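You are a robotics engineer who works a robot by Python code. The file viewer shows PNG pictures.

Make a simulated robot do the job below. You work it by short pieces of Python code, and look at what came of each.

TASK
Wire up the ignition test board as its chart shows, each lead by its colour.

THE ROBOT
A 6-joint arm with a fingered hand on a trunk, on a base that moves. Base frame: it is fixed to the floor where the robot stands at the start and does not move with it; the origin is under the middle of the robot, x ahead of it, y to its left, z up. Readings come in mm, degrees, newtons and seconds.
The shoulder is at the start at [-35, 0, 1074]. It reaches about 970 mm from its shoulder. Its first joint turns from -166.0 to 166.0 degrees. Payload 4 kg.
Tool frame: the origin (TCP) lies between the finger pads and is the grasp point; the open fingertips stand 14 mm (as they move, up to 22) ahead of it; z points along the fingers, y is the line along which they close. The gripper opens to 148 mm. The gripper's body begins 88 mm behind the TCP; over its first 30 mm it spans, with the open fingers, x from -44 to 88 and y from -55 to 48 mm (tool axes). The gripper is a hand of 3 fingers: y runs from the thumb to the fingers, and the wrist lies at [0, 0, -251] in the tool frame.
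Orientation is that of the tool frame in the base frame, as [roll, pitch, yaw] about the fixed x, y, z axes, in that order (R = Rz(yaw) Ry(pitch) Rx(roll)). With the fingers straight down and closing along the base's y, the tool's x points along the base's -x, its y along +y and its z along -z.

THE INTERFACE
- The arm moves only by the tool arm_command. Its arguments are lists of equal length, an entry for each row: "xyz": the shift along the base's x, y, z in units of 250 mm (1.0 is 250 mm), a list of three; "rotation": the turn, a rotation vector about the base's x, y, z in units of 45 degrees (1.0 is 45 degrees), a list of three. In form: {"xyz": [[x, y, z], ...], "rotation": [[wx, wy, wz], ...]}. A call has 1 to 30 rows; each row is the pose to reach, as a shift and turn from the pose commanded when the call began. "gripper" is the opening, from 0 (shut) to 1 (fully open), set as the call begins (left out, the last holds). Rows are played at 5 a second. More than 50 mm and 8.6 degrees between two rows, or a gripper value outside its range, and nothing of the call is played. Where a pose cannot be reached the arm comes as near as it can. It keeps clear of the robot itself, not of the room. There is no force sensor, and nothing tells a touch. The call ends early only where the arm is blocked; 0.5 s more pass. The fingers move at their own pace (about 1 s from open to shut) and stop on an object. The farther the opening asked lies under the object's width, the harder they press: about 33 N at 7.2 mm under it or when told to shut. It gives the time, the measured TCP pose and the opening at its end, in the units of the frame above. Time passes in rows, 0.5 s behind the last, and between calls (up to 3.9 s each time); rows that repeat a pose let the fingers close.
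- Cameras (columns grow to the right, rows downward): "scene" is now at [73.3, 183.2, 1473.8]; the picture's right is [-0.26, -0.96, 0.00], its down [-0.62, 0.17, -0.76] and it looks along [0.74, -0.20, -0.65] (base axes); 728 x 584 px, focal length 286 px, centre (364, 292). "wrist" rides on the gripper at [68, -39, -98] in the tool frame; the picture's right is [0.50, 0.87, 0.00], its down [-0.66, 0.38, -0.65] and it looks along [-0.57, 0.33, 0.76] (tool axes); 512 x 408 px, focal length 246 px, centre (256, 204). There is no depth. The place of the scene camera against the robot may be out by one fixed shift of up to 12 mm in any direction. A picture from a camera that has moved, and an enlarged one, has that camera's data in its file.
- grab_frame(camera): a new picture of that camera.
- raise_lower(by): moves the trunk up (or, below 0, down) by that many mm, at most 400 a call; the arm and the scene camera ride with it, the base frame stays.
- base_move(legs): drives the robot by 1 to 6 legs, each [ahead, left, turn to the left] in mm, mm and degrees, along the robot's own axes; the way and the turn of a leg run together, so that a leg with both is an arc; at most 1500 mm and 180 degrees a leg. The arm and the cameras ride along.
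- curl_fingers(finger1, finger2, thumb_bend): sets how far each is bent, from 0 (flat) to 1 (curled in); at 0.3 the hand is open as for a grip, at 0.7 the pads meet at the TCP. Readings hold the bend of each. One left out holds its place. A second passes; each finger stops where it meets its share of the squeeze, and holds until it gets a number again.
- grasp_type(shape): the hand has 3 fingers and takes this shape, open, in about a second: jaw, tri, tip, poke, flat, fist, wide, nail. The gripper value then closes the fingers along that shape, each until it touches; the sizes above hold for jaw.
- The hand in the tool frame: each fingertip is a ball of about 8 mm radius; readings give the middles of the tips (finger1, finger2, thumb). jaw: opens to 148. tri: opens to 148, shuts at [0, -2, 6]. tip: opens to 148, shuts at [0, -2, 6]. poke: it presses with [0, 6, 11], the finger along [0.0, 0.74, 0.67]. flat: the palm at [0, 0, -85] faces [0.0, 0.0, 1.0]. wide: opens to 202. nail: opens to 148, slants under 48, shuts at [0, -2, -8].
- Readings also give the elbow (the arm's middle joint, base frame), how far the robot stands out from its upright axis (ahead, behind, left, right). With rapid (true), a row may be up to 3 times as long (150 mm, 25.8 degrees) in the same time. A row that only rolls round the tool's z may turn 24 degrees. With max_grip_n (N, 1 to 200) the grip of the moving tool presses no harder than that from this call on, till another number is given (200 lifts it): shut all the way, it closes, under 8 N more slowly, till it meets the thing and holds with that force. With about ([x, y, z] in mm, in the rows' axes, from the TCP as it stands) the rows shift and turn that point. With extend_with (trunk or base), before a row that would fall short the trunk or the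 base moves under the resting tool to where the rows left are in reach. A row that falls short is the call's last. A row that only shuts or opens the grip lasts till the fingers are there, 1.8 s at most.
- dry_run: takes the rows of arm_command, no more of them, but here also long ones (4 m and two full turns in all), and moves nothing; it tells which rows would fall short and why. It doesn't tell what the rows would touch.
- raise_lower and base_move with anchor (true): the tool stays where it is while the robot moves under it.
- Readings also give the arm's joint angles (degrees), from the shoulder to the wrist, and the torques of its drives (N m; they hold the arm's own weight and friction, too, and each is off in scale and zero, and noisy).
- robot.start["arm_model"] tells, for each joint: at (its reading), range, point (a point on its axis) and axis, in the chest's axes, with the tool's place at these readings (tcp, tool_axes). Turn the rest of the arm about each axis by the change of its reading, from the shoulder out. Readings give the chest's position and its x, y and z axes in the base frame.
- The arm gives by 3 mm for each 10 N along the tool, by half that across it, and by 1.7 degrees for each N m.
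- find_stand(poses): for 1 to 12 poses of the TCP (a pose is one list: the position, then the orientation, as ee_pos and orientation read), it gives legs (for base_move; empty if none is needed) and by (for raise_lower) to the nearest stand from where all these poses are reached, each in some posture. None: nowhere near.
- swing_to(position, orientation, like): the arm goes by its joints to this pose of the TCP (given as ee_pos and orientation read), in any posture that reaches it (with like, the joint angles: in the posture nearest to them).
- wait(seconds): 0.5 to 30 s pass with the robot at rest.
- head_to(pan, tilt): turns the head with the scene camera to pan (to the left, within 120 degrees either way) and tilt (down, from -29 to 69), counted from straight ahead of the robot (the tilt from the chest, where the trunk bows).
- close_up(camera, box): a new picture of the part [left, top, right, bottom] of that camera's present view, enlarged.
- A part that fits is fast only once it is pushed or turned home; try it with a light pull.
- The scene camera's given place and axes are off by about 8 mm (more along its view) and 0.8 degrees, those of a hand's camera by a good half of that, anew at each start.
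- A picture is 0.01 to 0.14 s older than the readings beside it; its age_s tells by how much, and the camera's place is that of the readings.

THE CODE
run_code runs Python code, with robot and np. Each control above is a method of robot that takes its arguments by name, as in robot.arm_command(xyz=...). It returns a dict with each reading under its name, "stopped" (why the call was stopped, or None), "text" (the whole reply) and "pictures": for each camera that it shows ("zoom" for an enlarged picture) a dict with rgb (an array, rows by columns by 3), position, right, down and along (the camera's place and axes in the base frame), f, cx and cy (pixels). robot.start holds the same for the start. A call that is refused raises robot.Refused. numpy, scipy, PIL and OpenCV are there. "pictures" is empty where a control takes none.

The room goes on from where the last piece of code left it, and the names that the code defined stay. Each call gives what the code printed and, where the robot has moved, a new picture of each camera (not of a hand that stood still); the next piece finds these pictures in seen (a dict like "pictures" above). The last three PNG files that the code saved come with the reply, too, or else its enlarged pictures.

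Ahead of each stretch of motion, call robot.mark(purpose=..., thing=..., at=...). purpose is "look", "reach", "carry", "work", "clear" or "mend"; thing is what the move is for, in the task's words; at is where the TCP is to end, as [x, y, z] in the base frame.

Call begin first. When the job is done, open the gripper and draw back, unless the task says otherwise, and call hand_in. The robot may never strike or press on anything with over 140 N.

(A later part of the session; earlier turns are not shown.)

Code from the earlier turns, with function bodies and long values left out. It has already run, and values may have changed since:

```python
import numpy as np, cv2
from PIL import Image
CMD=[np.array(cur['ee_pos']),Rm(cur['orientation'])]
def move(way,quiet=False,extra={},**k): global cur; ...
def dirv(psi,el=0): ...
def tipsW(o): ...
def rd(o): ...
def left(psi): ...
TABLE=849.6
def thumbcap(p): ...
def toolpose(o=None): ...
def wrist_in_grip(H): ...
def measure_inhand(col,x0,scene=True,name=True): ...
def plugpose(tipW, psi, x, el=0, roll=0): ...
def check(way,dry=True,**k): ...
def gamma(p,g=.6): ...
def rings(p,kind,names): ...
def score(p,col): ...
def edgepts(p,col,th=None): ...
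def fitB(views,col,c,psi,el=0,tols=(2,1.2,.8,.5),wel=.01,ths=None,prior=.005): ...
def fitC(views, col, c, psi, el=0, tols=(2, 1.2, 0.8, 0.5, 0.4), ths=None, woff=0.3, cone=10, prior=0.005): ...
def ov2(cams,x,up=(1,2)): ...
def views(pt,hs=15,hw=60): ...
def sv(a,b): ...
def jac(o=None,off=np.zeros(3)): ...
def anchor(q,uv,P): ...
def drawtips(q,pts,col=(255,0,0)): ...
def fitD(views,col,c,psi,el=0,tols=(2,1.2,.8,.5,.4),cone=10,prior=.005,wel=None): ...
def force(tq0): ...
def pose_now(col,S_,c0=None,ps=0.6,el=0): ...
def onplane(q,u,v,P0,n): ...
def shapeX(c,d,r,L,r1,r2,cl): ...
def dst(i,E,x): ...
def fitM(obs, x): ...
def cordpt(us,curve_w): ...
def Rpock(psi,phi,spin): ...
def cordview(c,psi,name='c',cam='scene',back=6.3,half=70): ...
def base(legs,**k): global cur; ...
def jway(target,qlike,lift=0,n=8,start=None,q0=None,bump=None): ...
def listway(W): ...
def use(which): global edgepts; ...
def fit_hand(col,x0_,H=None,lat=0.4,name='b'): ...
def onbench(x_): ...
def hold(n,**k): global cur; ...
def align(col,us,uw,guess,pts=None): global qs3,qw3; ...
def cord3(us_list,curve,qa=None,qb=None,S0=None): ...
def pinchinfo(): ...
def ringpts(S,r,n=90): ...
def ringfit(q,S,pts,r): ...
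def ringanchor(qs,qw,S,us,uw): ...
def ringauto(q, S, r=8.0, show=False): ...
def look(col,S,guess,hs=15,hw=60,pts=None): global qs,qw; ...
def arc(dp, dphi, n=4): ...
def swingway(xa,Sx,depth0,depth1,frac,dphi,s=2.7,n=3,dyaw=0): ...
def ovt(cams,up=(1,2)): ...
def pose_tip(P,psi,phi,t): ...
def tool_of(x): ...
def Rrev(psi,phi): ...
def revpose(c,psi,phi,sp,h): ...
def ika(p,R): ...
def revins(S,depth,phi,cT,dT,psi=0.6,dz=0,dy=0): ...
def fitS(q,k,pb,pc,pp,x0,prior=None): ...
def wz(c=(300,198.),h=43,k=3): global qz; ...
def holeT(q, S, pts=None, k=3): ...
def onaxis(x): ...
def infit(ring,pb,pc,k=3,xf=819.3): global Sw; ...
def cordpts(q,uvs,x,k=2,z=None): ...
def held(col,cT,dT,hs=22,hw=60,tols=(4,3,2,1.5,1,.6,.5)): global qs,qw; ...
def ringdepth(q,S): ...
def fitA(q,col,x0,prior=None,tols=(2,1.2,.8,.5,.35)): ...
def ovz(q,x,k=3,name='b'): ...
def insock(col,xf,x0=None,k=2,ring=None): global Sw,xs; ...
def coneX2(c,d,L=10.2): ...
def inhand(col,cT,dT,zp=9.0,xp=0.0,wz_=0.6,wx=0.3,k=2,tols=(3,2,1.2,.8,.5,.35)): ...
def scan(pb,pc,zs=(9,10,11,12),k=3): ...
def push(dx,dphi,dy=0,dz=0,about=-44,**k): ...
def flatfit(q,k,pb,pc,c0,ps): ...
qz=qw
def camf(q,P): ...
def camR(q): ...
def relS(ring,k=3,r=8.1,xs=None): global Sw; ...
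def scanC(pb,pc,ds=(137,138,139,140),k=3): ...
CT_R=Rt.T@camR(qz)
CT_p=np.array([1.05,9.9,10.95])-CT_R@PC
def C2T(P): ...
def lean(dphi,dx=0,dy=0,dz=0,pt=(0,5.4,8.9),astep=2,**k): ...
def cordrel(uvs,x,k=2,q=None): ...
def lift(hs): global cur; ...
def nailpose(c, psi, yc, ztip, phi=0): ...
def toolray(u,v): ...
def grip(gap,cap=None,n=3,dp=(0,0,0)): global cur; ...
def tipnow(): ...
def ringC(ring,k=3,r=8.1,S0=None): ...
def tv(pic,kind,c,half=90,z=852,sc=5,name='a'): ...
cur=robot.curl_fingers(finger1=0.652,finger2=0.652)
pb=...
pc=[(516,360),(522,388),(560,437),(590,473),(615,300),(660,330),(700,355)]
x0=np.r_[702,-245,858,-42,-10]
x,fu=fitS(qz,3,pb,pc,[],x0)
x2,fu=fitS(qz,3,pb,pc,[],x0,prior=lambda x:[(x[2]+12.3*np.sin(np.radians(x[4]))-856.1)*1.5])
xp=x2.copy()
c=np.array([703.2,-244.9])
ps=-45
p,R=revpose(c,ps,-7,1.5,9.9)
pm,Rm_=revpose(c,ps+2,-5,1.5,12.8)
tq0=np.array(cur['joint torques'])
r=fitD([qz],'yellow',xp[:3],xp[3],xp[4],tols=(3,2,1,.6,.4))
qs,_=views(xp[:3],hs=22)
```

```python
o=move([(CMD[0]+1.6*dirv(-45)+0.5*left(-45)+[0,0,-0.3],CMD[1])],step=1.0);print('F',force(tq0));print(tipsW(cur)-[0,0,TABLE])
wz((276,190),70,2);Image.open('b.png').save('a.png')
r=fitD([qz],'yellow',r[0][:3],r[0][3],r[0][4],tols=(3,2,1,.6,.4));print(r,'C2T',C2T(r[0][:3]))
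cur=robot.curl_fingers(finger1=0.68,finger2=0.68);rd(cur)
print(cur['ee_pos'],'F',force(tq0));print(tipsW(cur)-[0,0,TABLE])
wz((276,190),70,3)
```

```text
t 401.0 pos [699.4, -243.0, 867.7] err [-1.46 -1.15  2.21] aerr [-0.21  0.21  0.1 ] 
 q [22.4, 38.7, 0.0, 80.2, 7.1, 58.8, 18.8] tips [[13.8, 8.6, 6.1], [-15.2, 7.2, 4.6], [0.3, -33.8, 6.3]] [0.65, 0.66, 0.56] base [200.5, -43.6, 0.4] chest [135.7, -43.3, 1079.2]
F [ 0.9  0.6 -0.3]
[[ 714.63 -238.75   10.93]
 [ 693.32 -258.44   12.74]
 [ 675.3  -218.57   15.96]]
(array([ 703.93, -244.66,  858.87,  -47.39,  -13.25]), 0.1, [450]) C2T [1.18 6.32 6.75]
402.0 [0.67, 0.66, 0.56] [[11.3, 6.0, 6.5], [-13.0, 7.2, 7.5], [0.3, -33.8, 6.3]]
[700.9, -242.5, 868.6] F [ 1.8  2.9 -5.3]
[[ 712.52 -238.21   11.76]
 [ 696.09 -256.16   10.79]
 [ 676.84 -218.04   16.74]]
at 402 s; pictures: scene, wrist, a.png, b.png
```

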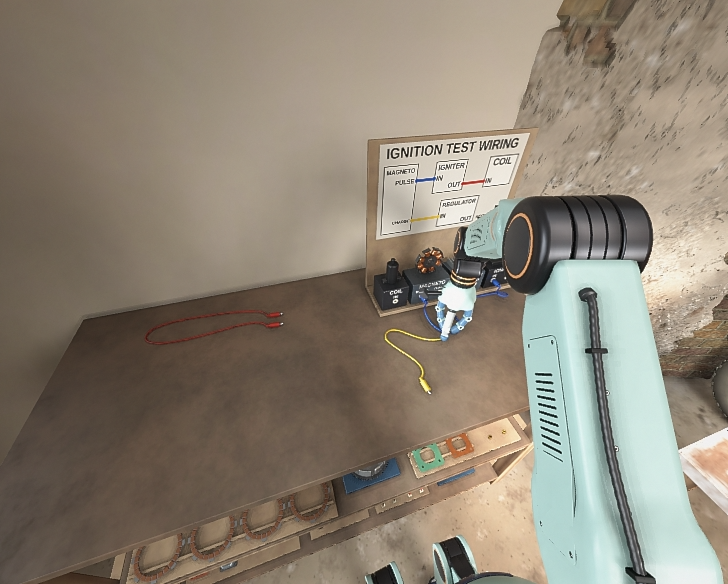

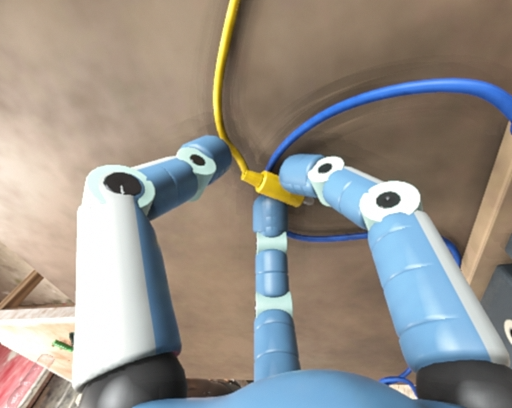

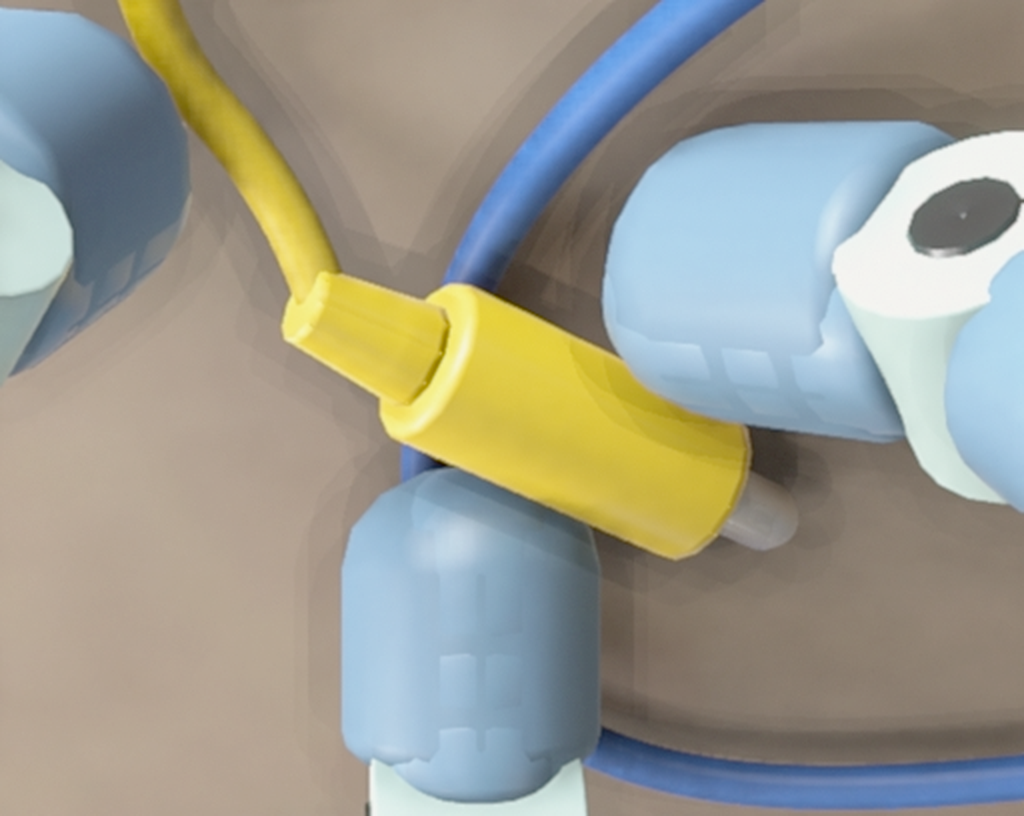

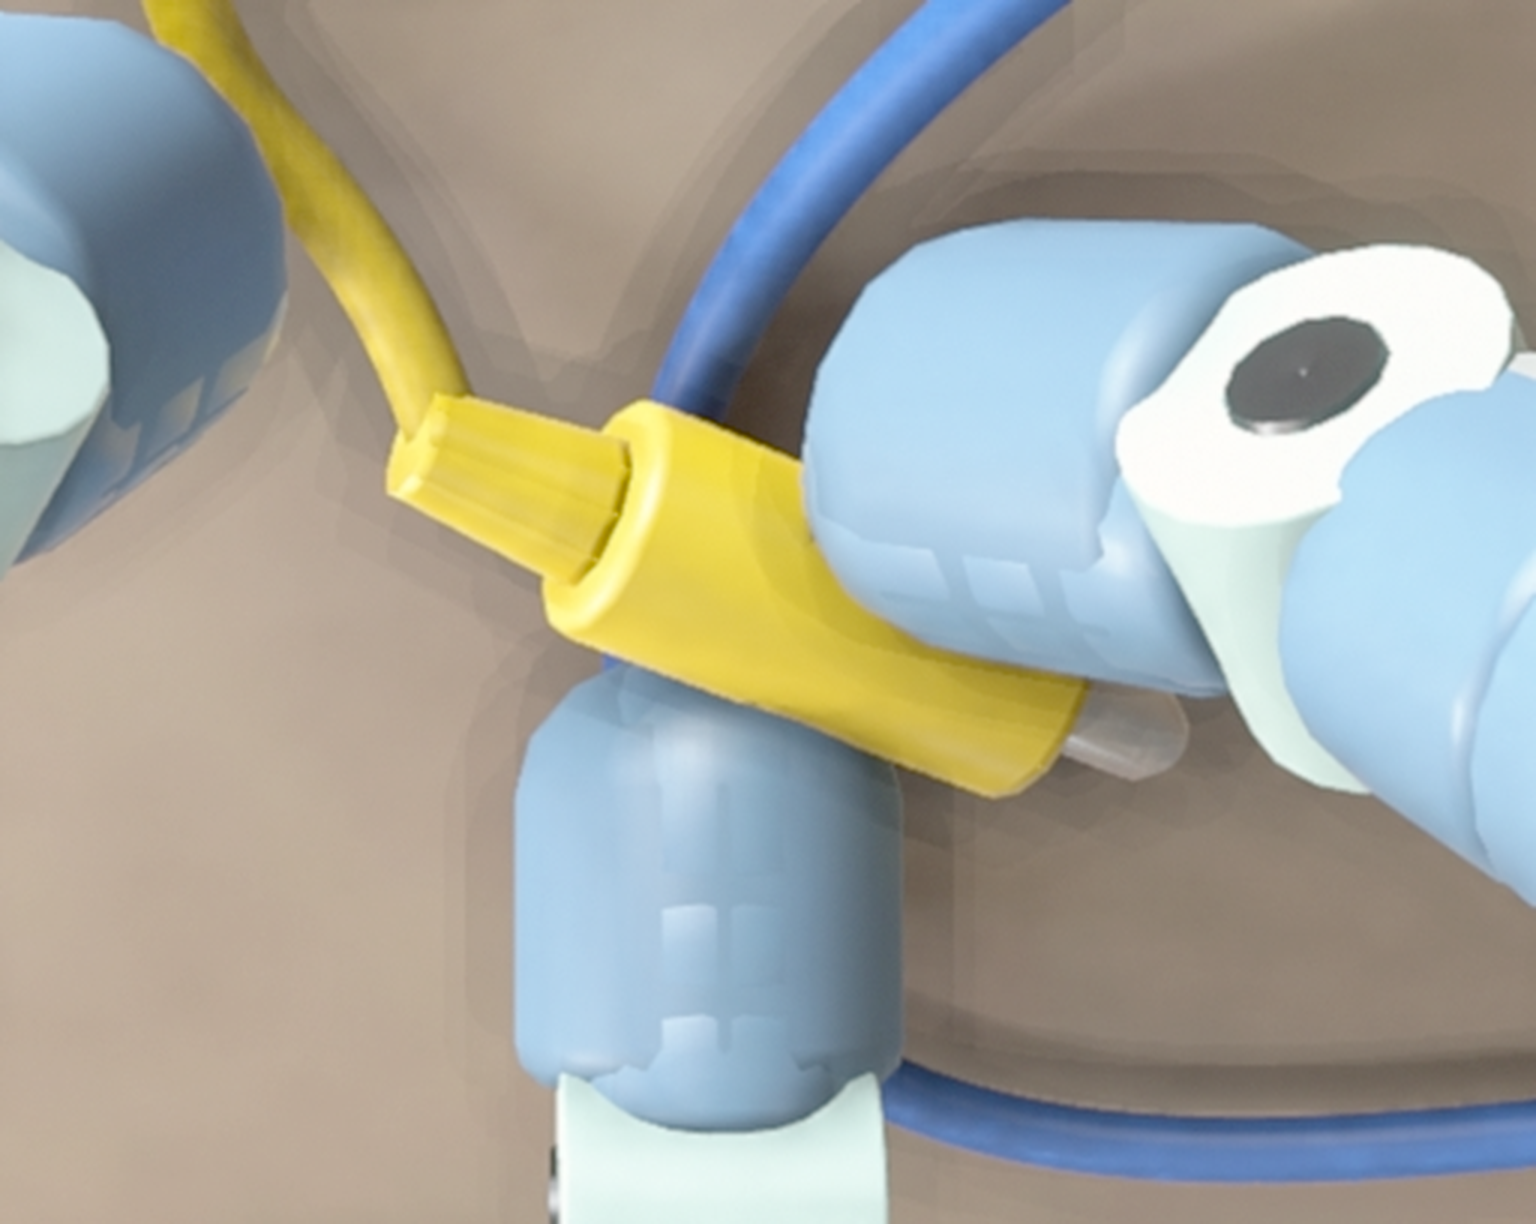

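```python
robot.mark(purpose='carry',thing='yellow plug',at=[700,-242,882])
lift((1.5,3,5,8,14))
wz((282,194),56,3)
r=fitD([qz],'yellow',r[0][:3]+[0,0,12],r[0][3],r[0][4],tols=(3,2,1,.6,.4));print(r,'C2T',C2T(r[0][:3]),camf(qz,r[0][:3]))
```

```text
403.4 [0.67, 0.65, 0.56] [[11.3, 6.0, 6.5], [-12.3, 8.8, 8.0], [0.3, -33.8, 6.3]]
[699.3, -242.6, 880.7] F [-0.2 -0.1  2.5]
[[ 710.92 -238.27   23.89]
 [ 696.1  -256.82   22.14]
 [ 675.2  -218.17   28.91]]
(array([ 704.72, -245.98,  868.7 ,  -31.52,   -5.72]), 0.09, [496]) C2T [ 1.04  7.1  10.63] [ 15.58  -8.63 137.85]
at 403 s; pictures: scene, wrist, b.png
```

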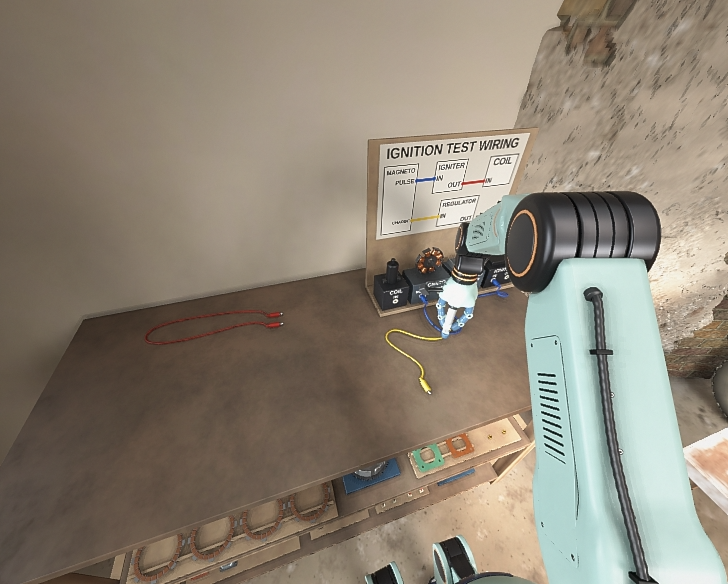

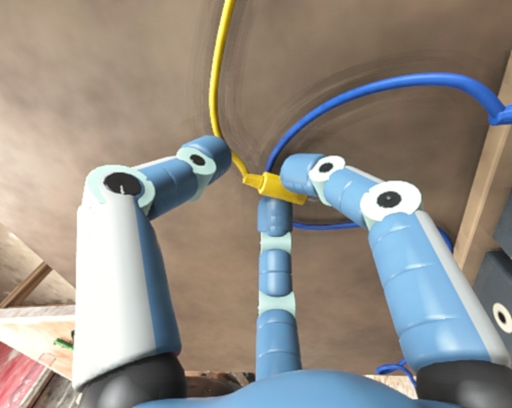

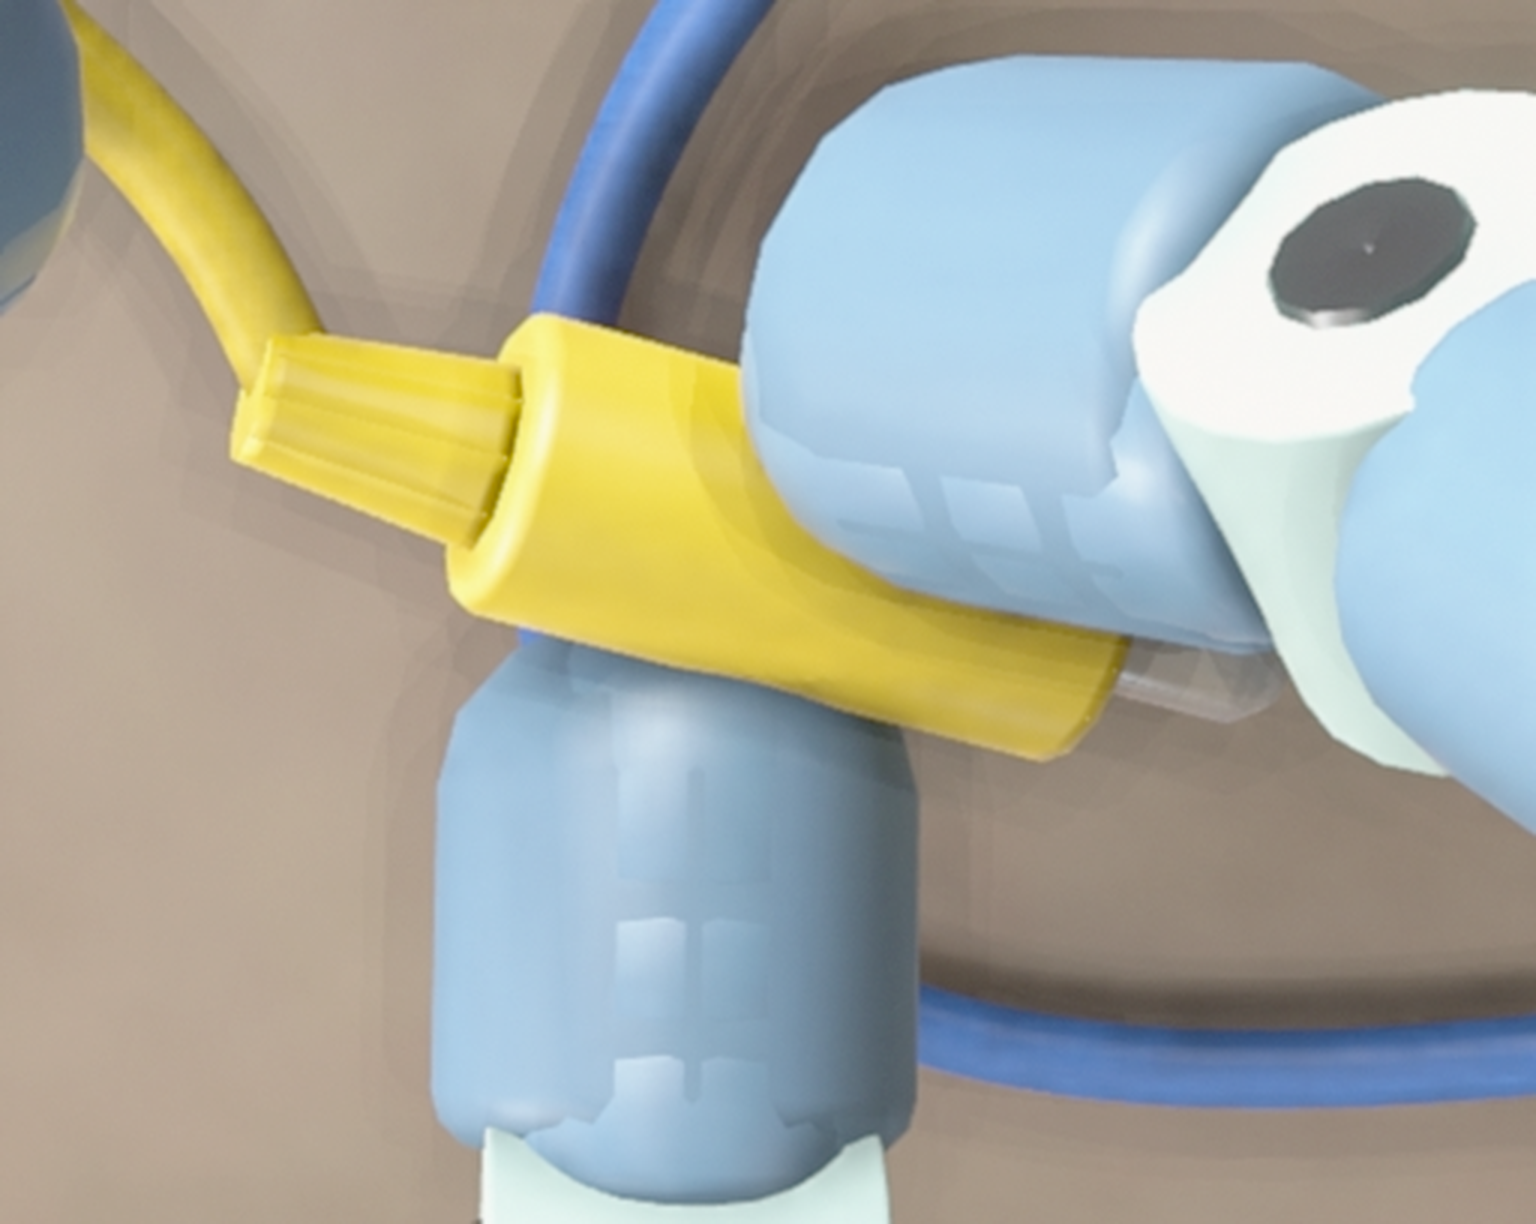

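```python
pb=[(447,552),(452,590),(470,611),(560,636),(660,661),(780,686),(900,724),(1000,750),(1042,760),(1070,748),(1100,708),(1125,650),(735,366),(650,339),(560,317),(535,316),(515,333)]
pc=[(232,430),(234,457),(320,493),(420,535),(330,335),(400,346),(480,357)]
t,Rt=toolpose();x0=r[0].copy()
res=scanC(pb,pc,ds=(135,136,137,138))
for x in res: print(CT_R@(camR(qz).T@dirv(x[3],x[4])))
qs,_=views(x0[:3],hs=22);Image.fromarray(gamma(qs)).save('a.png')
```

```text
None [-30.3   -3.21] 0.088 cam [ 15.55  -8.54 137.77] tool [ 1.02  7.08 10.52] cone end [ -4.82 -15.33  11.91] tip-S [-93.91  16.25 -25.53]
135 [-37.42 -14.18] 0.153 cam [ 15.39  -8.33 135.09] tool [2.31 6.15 8.34] cone end [ -0.64 -16.67   5.35] tip-S [-95.51  15.75 -27.46]
136 [-28.45  -0.82] 0.128 cam [ 15.43  -8.5  136.14] tool [1.84 6.46 9.26] cone end [ -4.72 -15.67  11.58] tip-S [-93.28  17.78 -23.28]
137 [-28.63  -0.88] 0.096 cam [ 15.49  -8.54 137.05] tool [1.39 6.79 9.97] cone end [ -5.11 -15.36  12.27] tip-S [-93.46  17.22 -24.05]
138 [-30.52  -3.48] 0.087 cam [ 15.57  -8.55 137.98] tool [ 0.91  7.16 10.68] cone end [ -4.84 -15.28  11.96] tip-S [-93.99  16.06 -25.81]
[ 0.25  0.97 -0.06]
[0.13 0.98 0.13]
[ 0.28  0.95 -0.1 ]
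[ 0.28  0.95 -0.1 ]
[ 0.25  0.97 -0.06]
at 403 s; pictures: a.png
```

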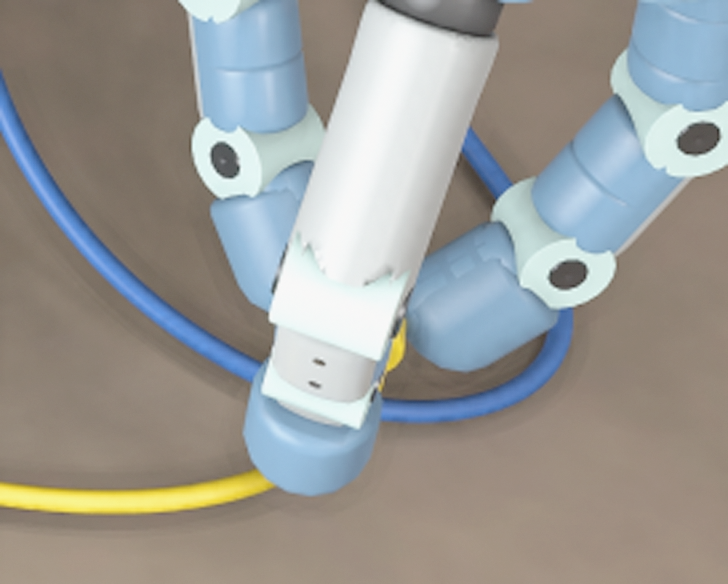

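```python
x=res[0];PC=camf(qz,x[:3]);DC=camR(qz).T@dirv(x[3],x[4]);cT=CT_p+CT_R@PC
R=Rrev(-47,-3.5);p=np.array([742,-256,856.6])-R@cT;print(p)
robot.mark(purpose='mend',thing='yellow plug',at=p.round(0).tolist())
o=move([(p+[-14,4,11],R),(p+[0,0,3],R),(p,R)],step=7,astep=4)
cur=robot.curl_fingers(finger1=0.635,finger2=0.635);rd(cur)
wz((276,190),70,3)
r=fitD([qz],'yellow',np.r_[742,-256,856],-35,0,tols=(6,4,3,2,1,.6,.4),wel=.3);print(r,'C2T',C2T(r[0][:3]))
```

```text
[ 736.87 -251.99  867.54]
t 405.5 pos [735.6, -252.9, 868.2] err [-1.27 -0.91  0.66] aerr [ 0.15  0.14 -0.1 ] 
 q [21.6, 41.9, 0.0, 73.1, 6.0, 59.4, 22.7] tips [[11.3, 6.0, 6.5], [-12.3, 8.8, 8.0], [0.3, -33.8, 6.3]] [0.67, 0.65, 0.56] base [200.5, -43.6, 0.4] chest [135.8, -43.3, 1079.2]
406.4 [0.63, 0.63, 0.56] [[17.6, 10.5, 6.6], [-17.0, 11.5, 5.7], [0.3, -33.8, 6.3]]
(array([ 742.1 , -255.97,  859.53,  -27.71,   -0.02]), 0.12, [494]) C2T [1.67 6.59 9.28]
at 406 s; pictures: scene, wrist, b.png
```

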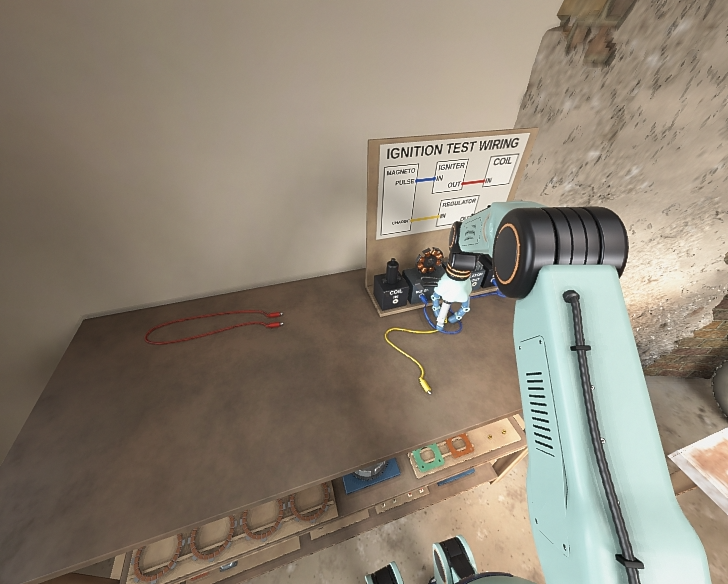

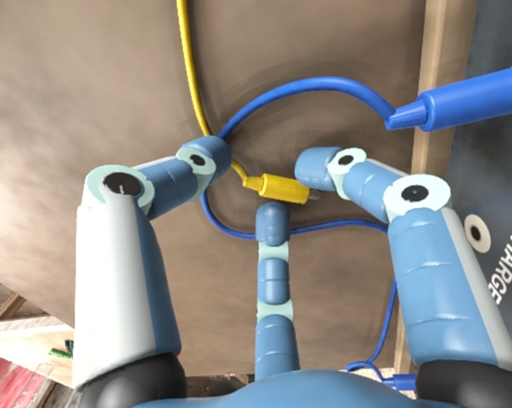

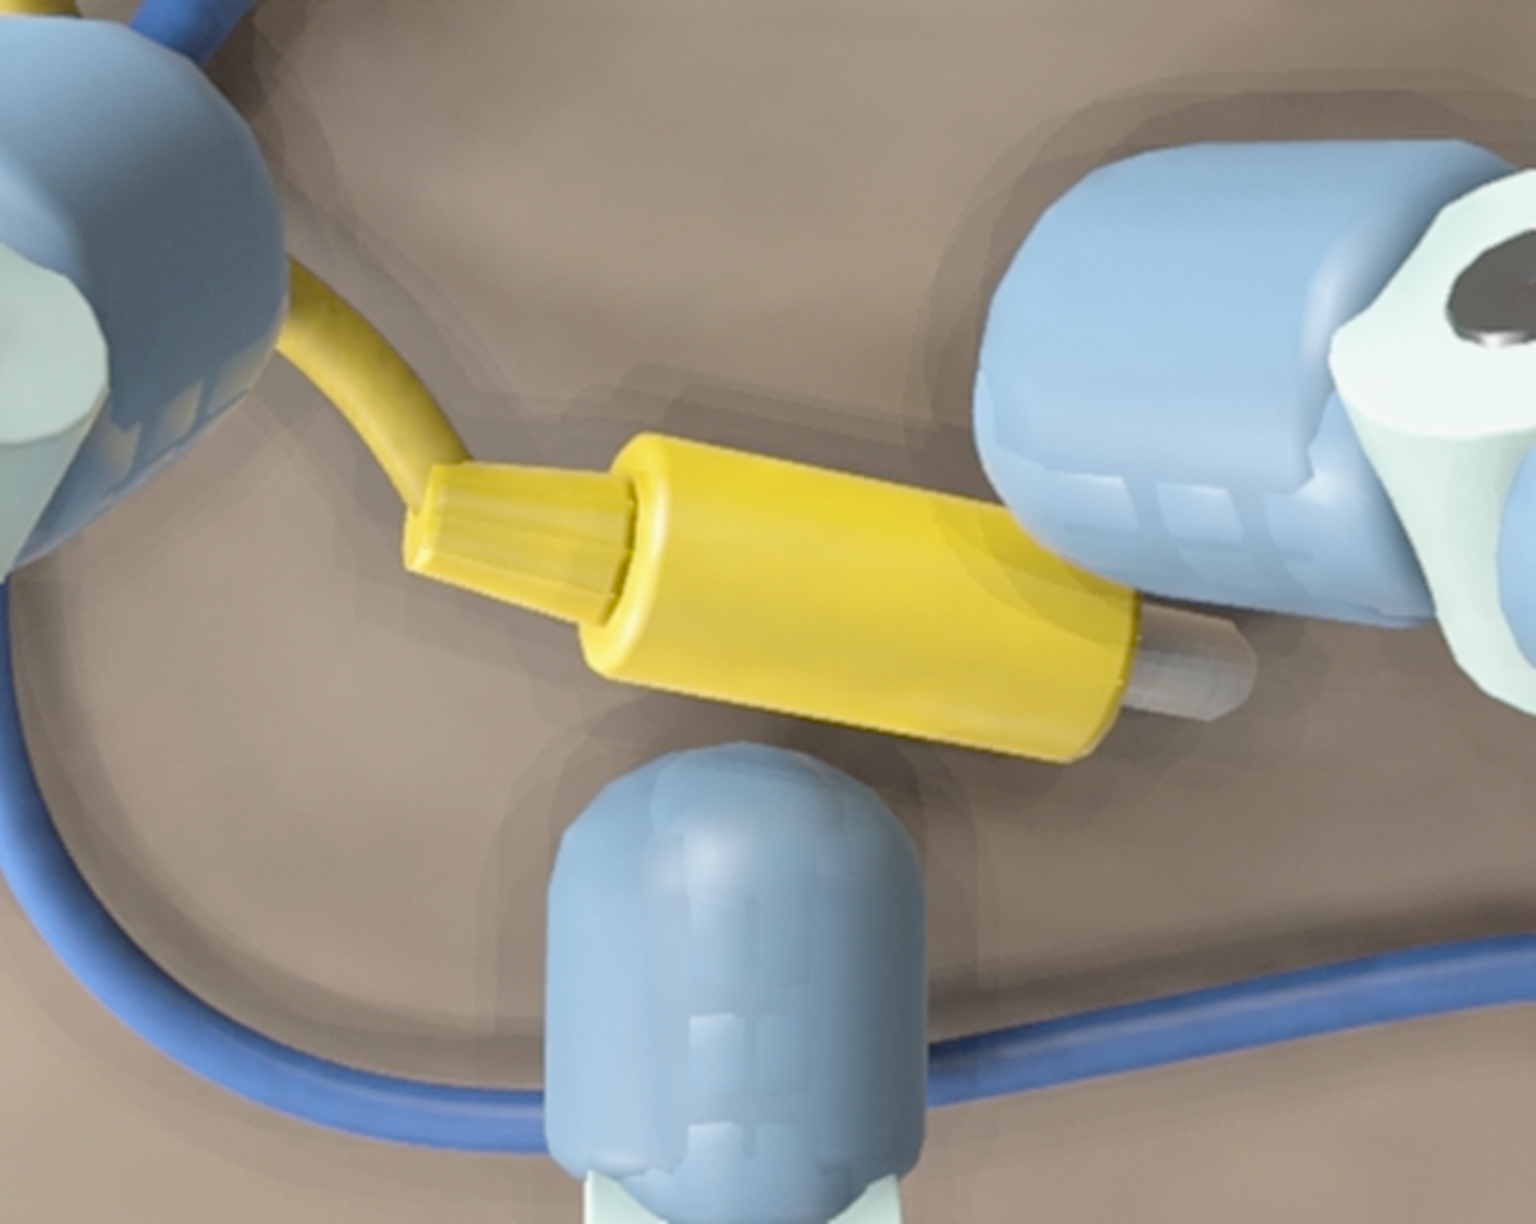

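```python
pb=[(580,628),(586,660),(606,679),(720,699),(860,724),(1000,750),(1070,762),(1095,750),(1118,710),(1138,640),(1000,505),(880,481),(760,457),(655,433),(635,438),(618,460)]
pc=[(404,535),(408,568),(480,591),(560,613),(475,463),(540,468),(600,472)]
x=flatfit(qz,3,pb,pc,[742,-257],-28);xp=x.copy()
p,R=nailpose(xp,xp[3],17.3,22)
robot.mark(purpose='reach',thing='yellow plug',at=p.round(0).tolist())
o=move([(CMD[0]+[0,0,8],CMD[1])],step=4,quiet=True)
o=move([(p+[0,0,12],R),(p,R)],step=3.5,astep=3,extra={'gripper':18/148,'max_grip_n':14});rd(cur)
tq0=np.array(cur['joint torques']);print(tipsW(cur)-[0,0,TABLE])
wz((286,200),66,3)
```

```text
[ 741.69 -258.32  856.23  -28.94   -1.43] 0.27
plug in tool [ 0.79  8.87 11.42] [ 0.31  0.95 -0.04] tip above bench 6.06034518790193
t 409.9 pos [725.9, -249.9, 863.9] err [-0.65  0.05  0.3 ] aerr [-0.1  -0.18  0.04] 
 q [21.2, 38.4, 0.0, 80.8, 4.6, 51.7, 5.4] tips [[14.4, 7.6, -8.3], [-14.3, 7.6, -7.9], [0.1, -17.7, -7.8]] [0.71, 0.71, 0.58] base [200.5, -43.6, 0.4] chest [135.9, -43.3, 1079.2]
409.9 [0.71, 0.71, 0.58] [[14.4, 7.6, -8.3], [-14.3, 7.6, -7.9], [0.1, -17.7, -7.8]]
[[ 739.49 -240.95   22.63]
 [ 725.62 -266.08   22.23]
 [ 710.43 -241.25   22.04]]
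at 410 s; pictures: scene, wrist, b.png
```

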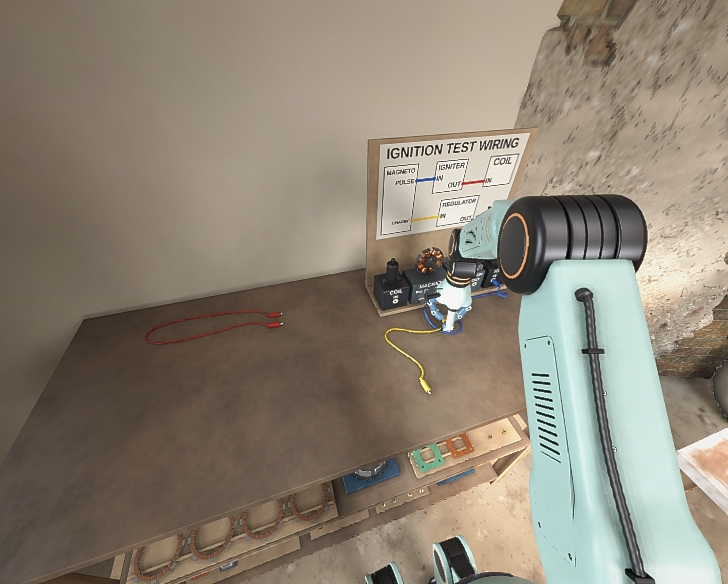

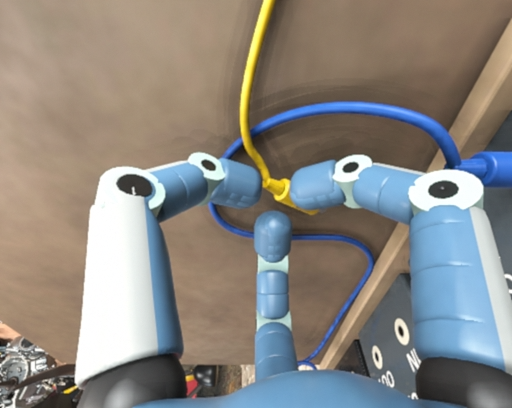

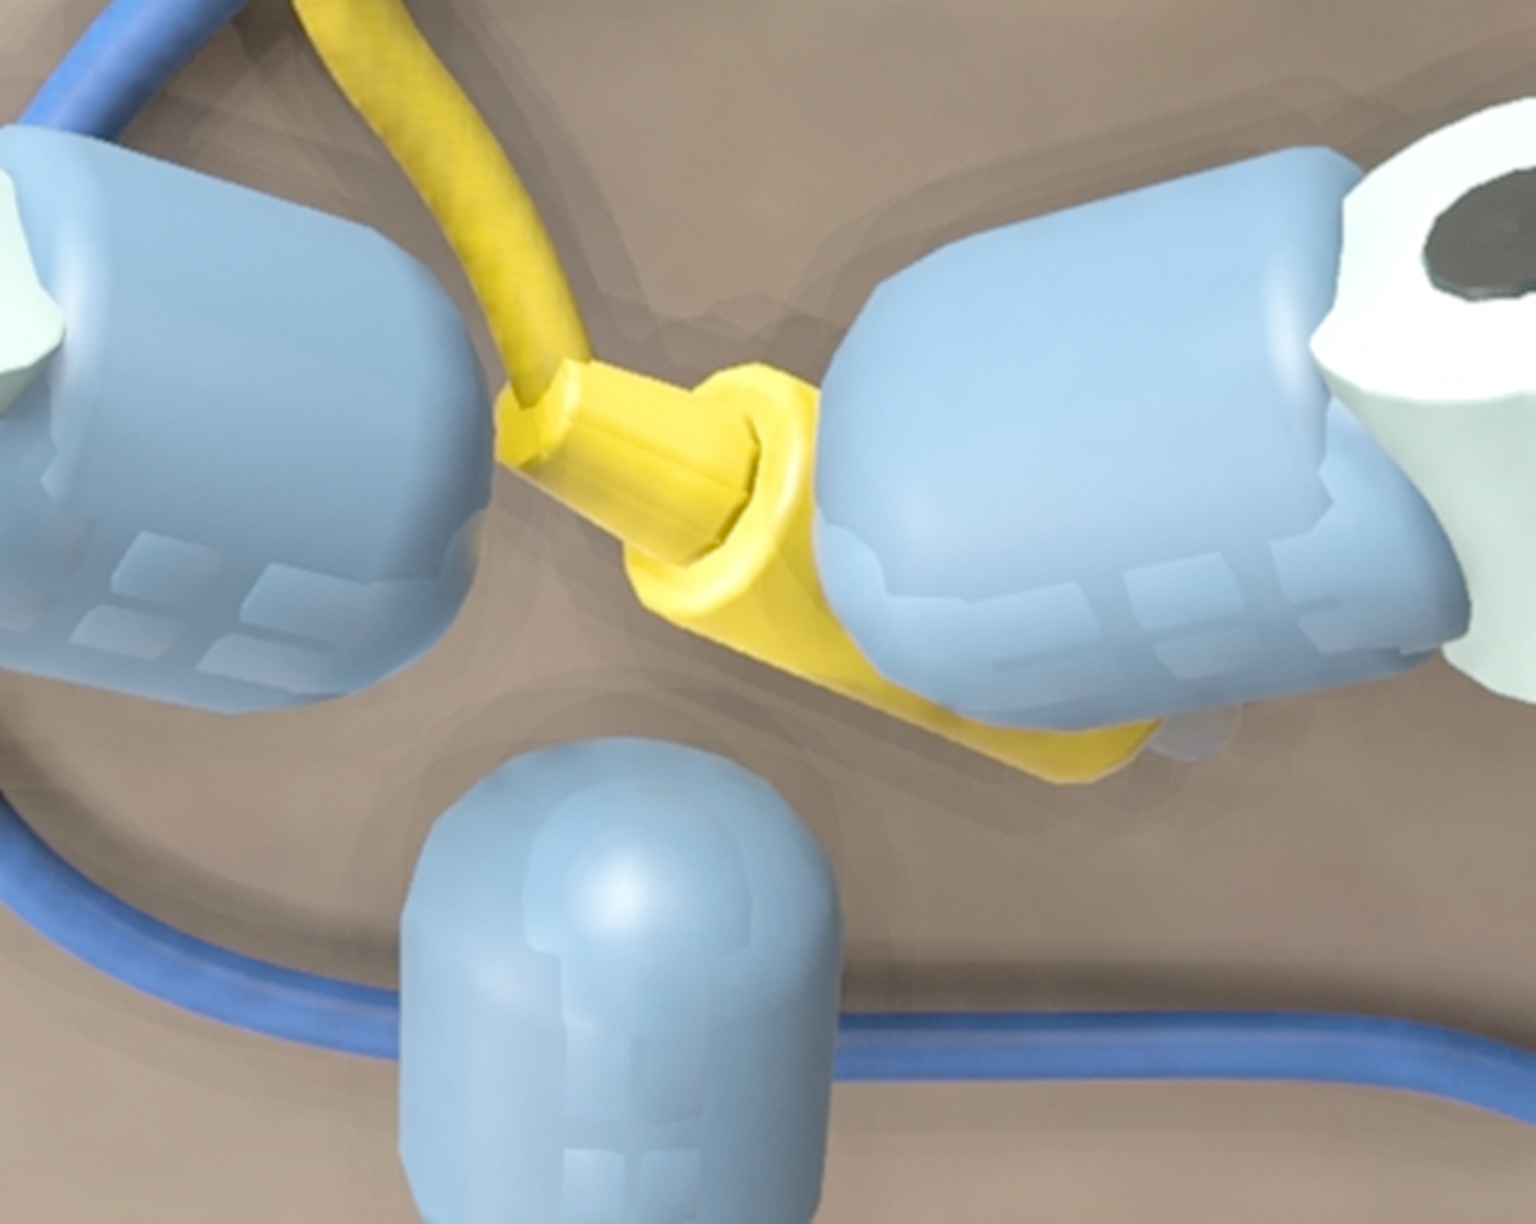

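```python
pb=[(624,550),(630,585),(650,612),(740,648),(860,699),(980,749),(1050,781),(1090,782),(1125,764),(1152,730),(818,391),(765,365),(735,368),(705,384)]
pc=[(497,420),(500,458),(560,497),(615,532),(592,360),(640,375),(685,389)]
x=flatfit(qz,3,pb,pc,xp[:2],xp[3]);xp=x.copy();T=C2T(x[:3]);print('C2T',T)
d=CMD[1]@np.array([T[0]-1.0,T[1]-17.0,0]);print(d)
p=CMD[0]+d;R=Rrev(xp[3],0)
o=move([(p+[0,0,-5],R),(p+[0,0,-13.6],R)],step=3);rd(cur);print('F',force(tq0));print(tipsW(cur)-[0,0,TABLE])
wz((290,208),62,3)
r=fitD([qz],'yellow',xp[:3],xp[3],0,tols=(3,2,1,.6,.4),wel=.3);print(r,'C2T',C2T(r[0][:3]))
```

```text
[ 741.06 -257.05  855.87  -29.64   -3.28] 0.3
plug in tool [ 1.07 16.7   8.08] [-0.01  1.    0.06] tip above bench 4.963607900849411
C2T [ 1.85 16.21  7.6 ]
[-0.28  1.12 -0.  ]
t 411.3 pos [726.4, -250.6, 850.9] err [ 0.13 -1.77  0.9 ] aerr [ 0.15 -0.55  0.14] 
 q [21.2, 39.4, 0.0, 81.4, 5.0, 49.9, 5.5] tips [[14.9, 7.8, -8.0], [-14.3, 7.6, -7.9], [0.1, -17.7, -7.8]] [0.71, 0.71, 0.58] base [200.5, -43.6, 0.4] chest [135.5, -43.4, 1079.2]
411.3 [0.71, 0.71, 0.58] [[14.9, 7.8, -8.0], [-14.3, 7.6, -7.9], [0.1, -17.7, -7.8]]
F [ 1.2  0.7 -2.2]
[[ 740.45 -241.49    9.46]
 [ 725.9  -266.81    9.15]
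 [ 710.97 -241.82    8.98]]
(array([ 738.4 , -257.49,  857.36,  -32.3 ,   -0.09]), 0.12, [466]) C2T [ 0.09 15.13 -4.54]
at 411 s; pictures: scene, wrist, b.png
```

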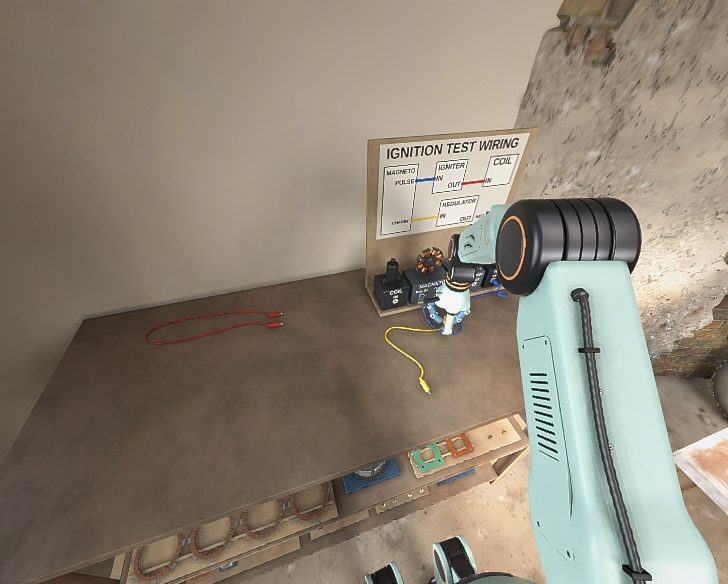

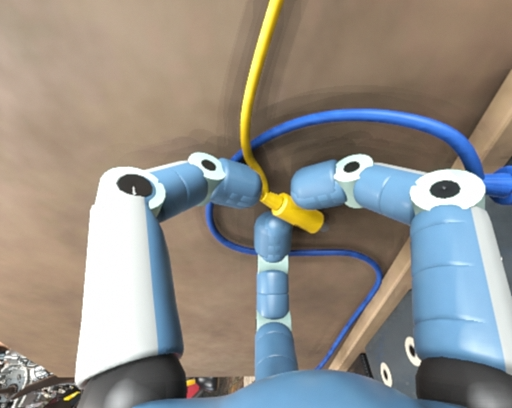

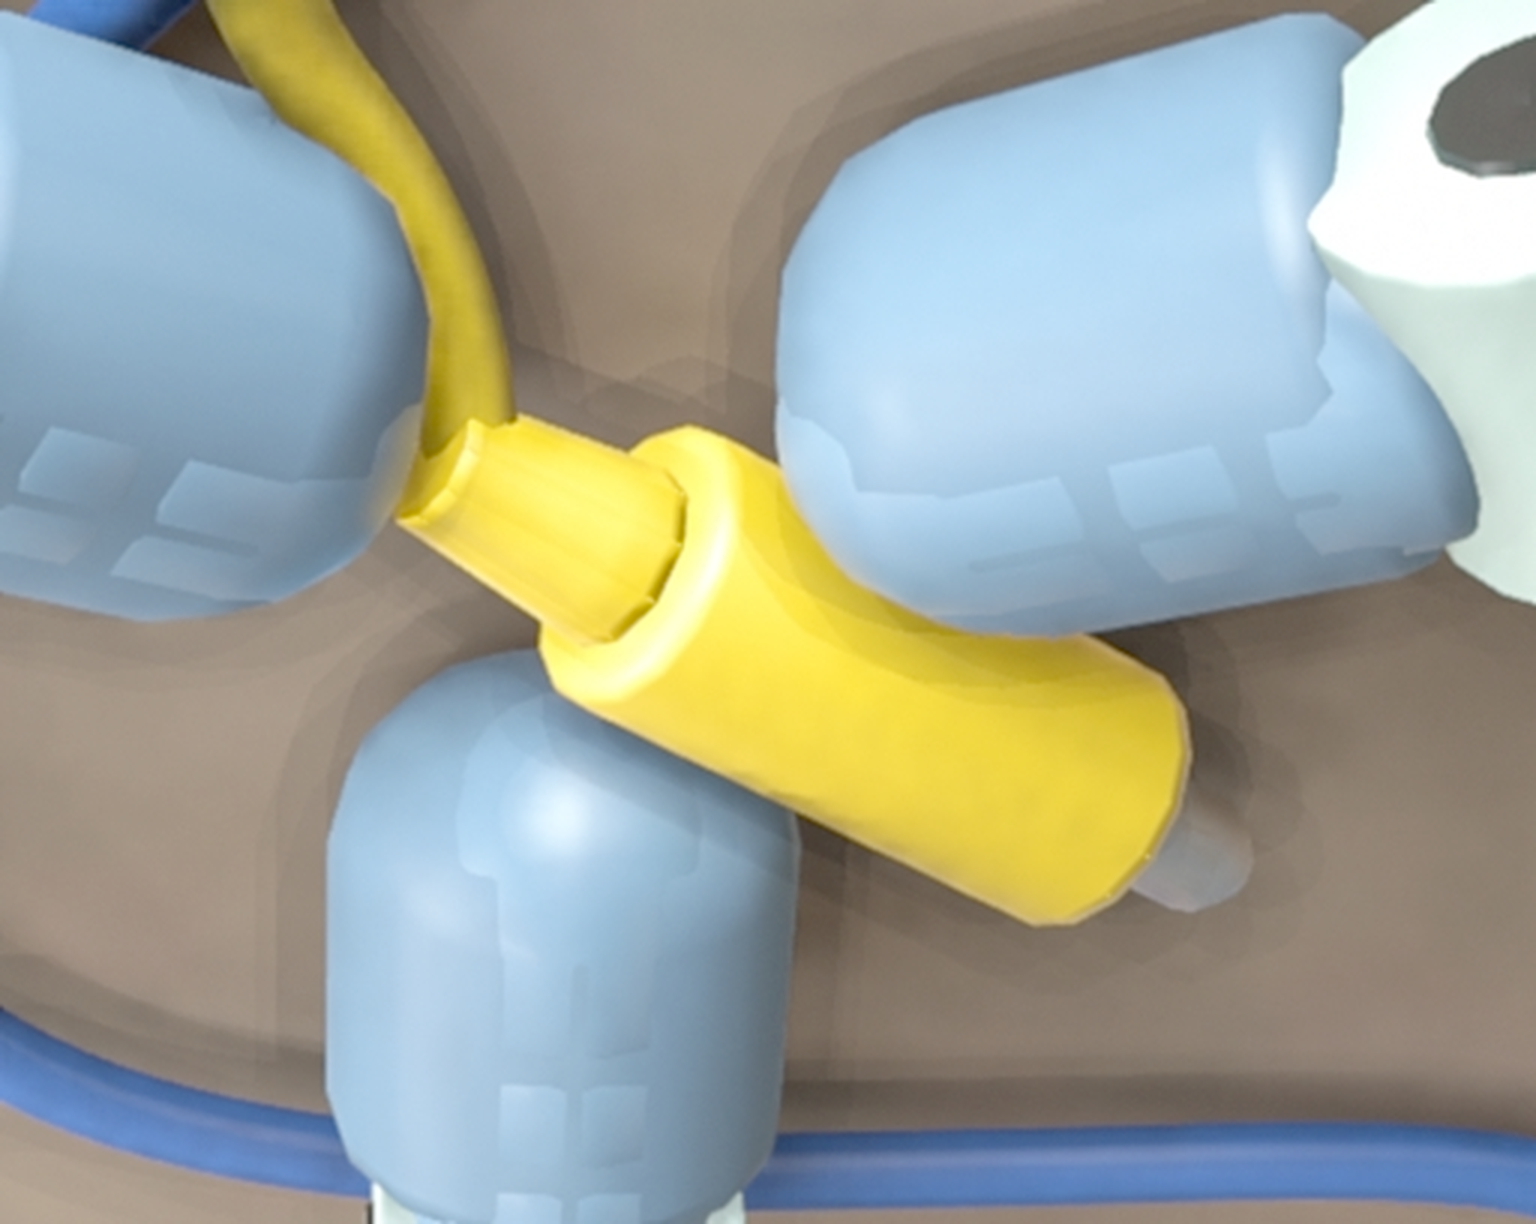

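```python
grip(21.5,n=4,dp=np.array([0,0,-1.0])-0.8*dirv(-30))
wz((290,208),62,3)
r=fitD([qz],'yellow',r[0][:3],r[0][3],0,tols=(3,2,1,.6,.4),wel=.3);print(r,'C2T',C2T(r[0][:3]),np.array(cur['ee_pos'])-CMD[0])
```

```text
412.3 [0.7, 0.7, 0.58] [[16.0, 8.8, -7.4], [-16.4, 9.3, -7.1], [0.4, -18.1, -8.1]]
gap 21.3 [724.6, -249.6, 850.3] F [ 2.6  2.2 -2.6] tips z [8.3 7.7 8.7]
(array([ 738.14, -258.17,  855.17,  -27.8 ,   -0.19]), 0.18, [450]) C2T [ 0.02 17.13 -4.62] [-0.97 -1.17  1.3 ]
at 413 s; pictures: scene, wrist, b.png
```

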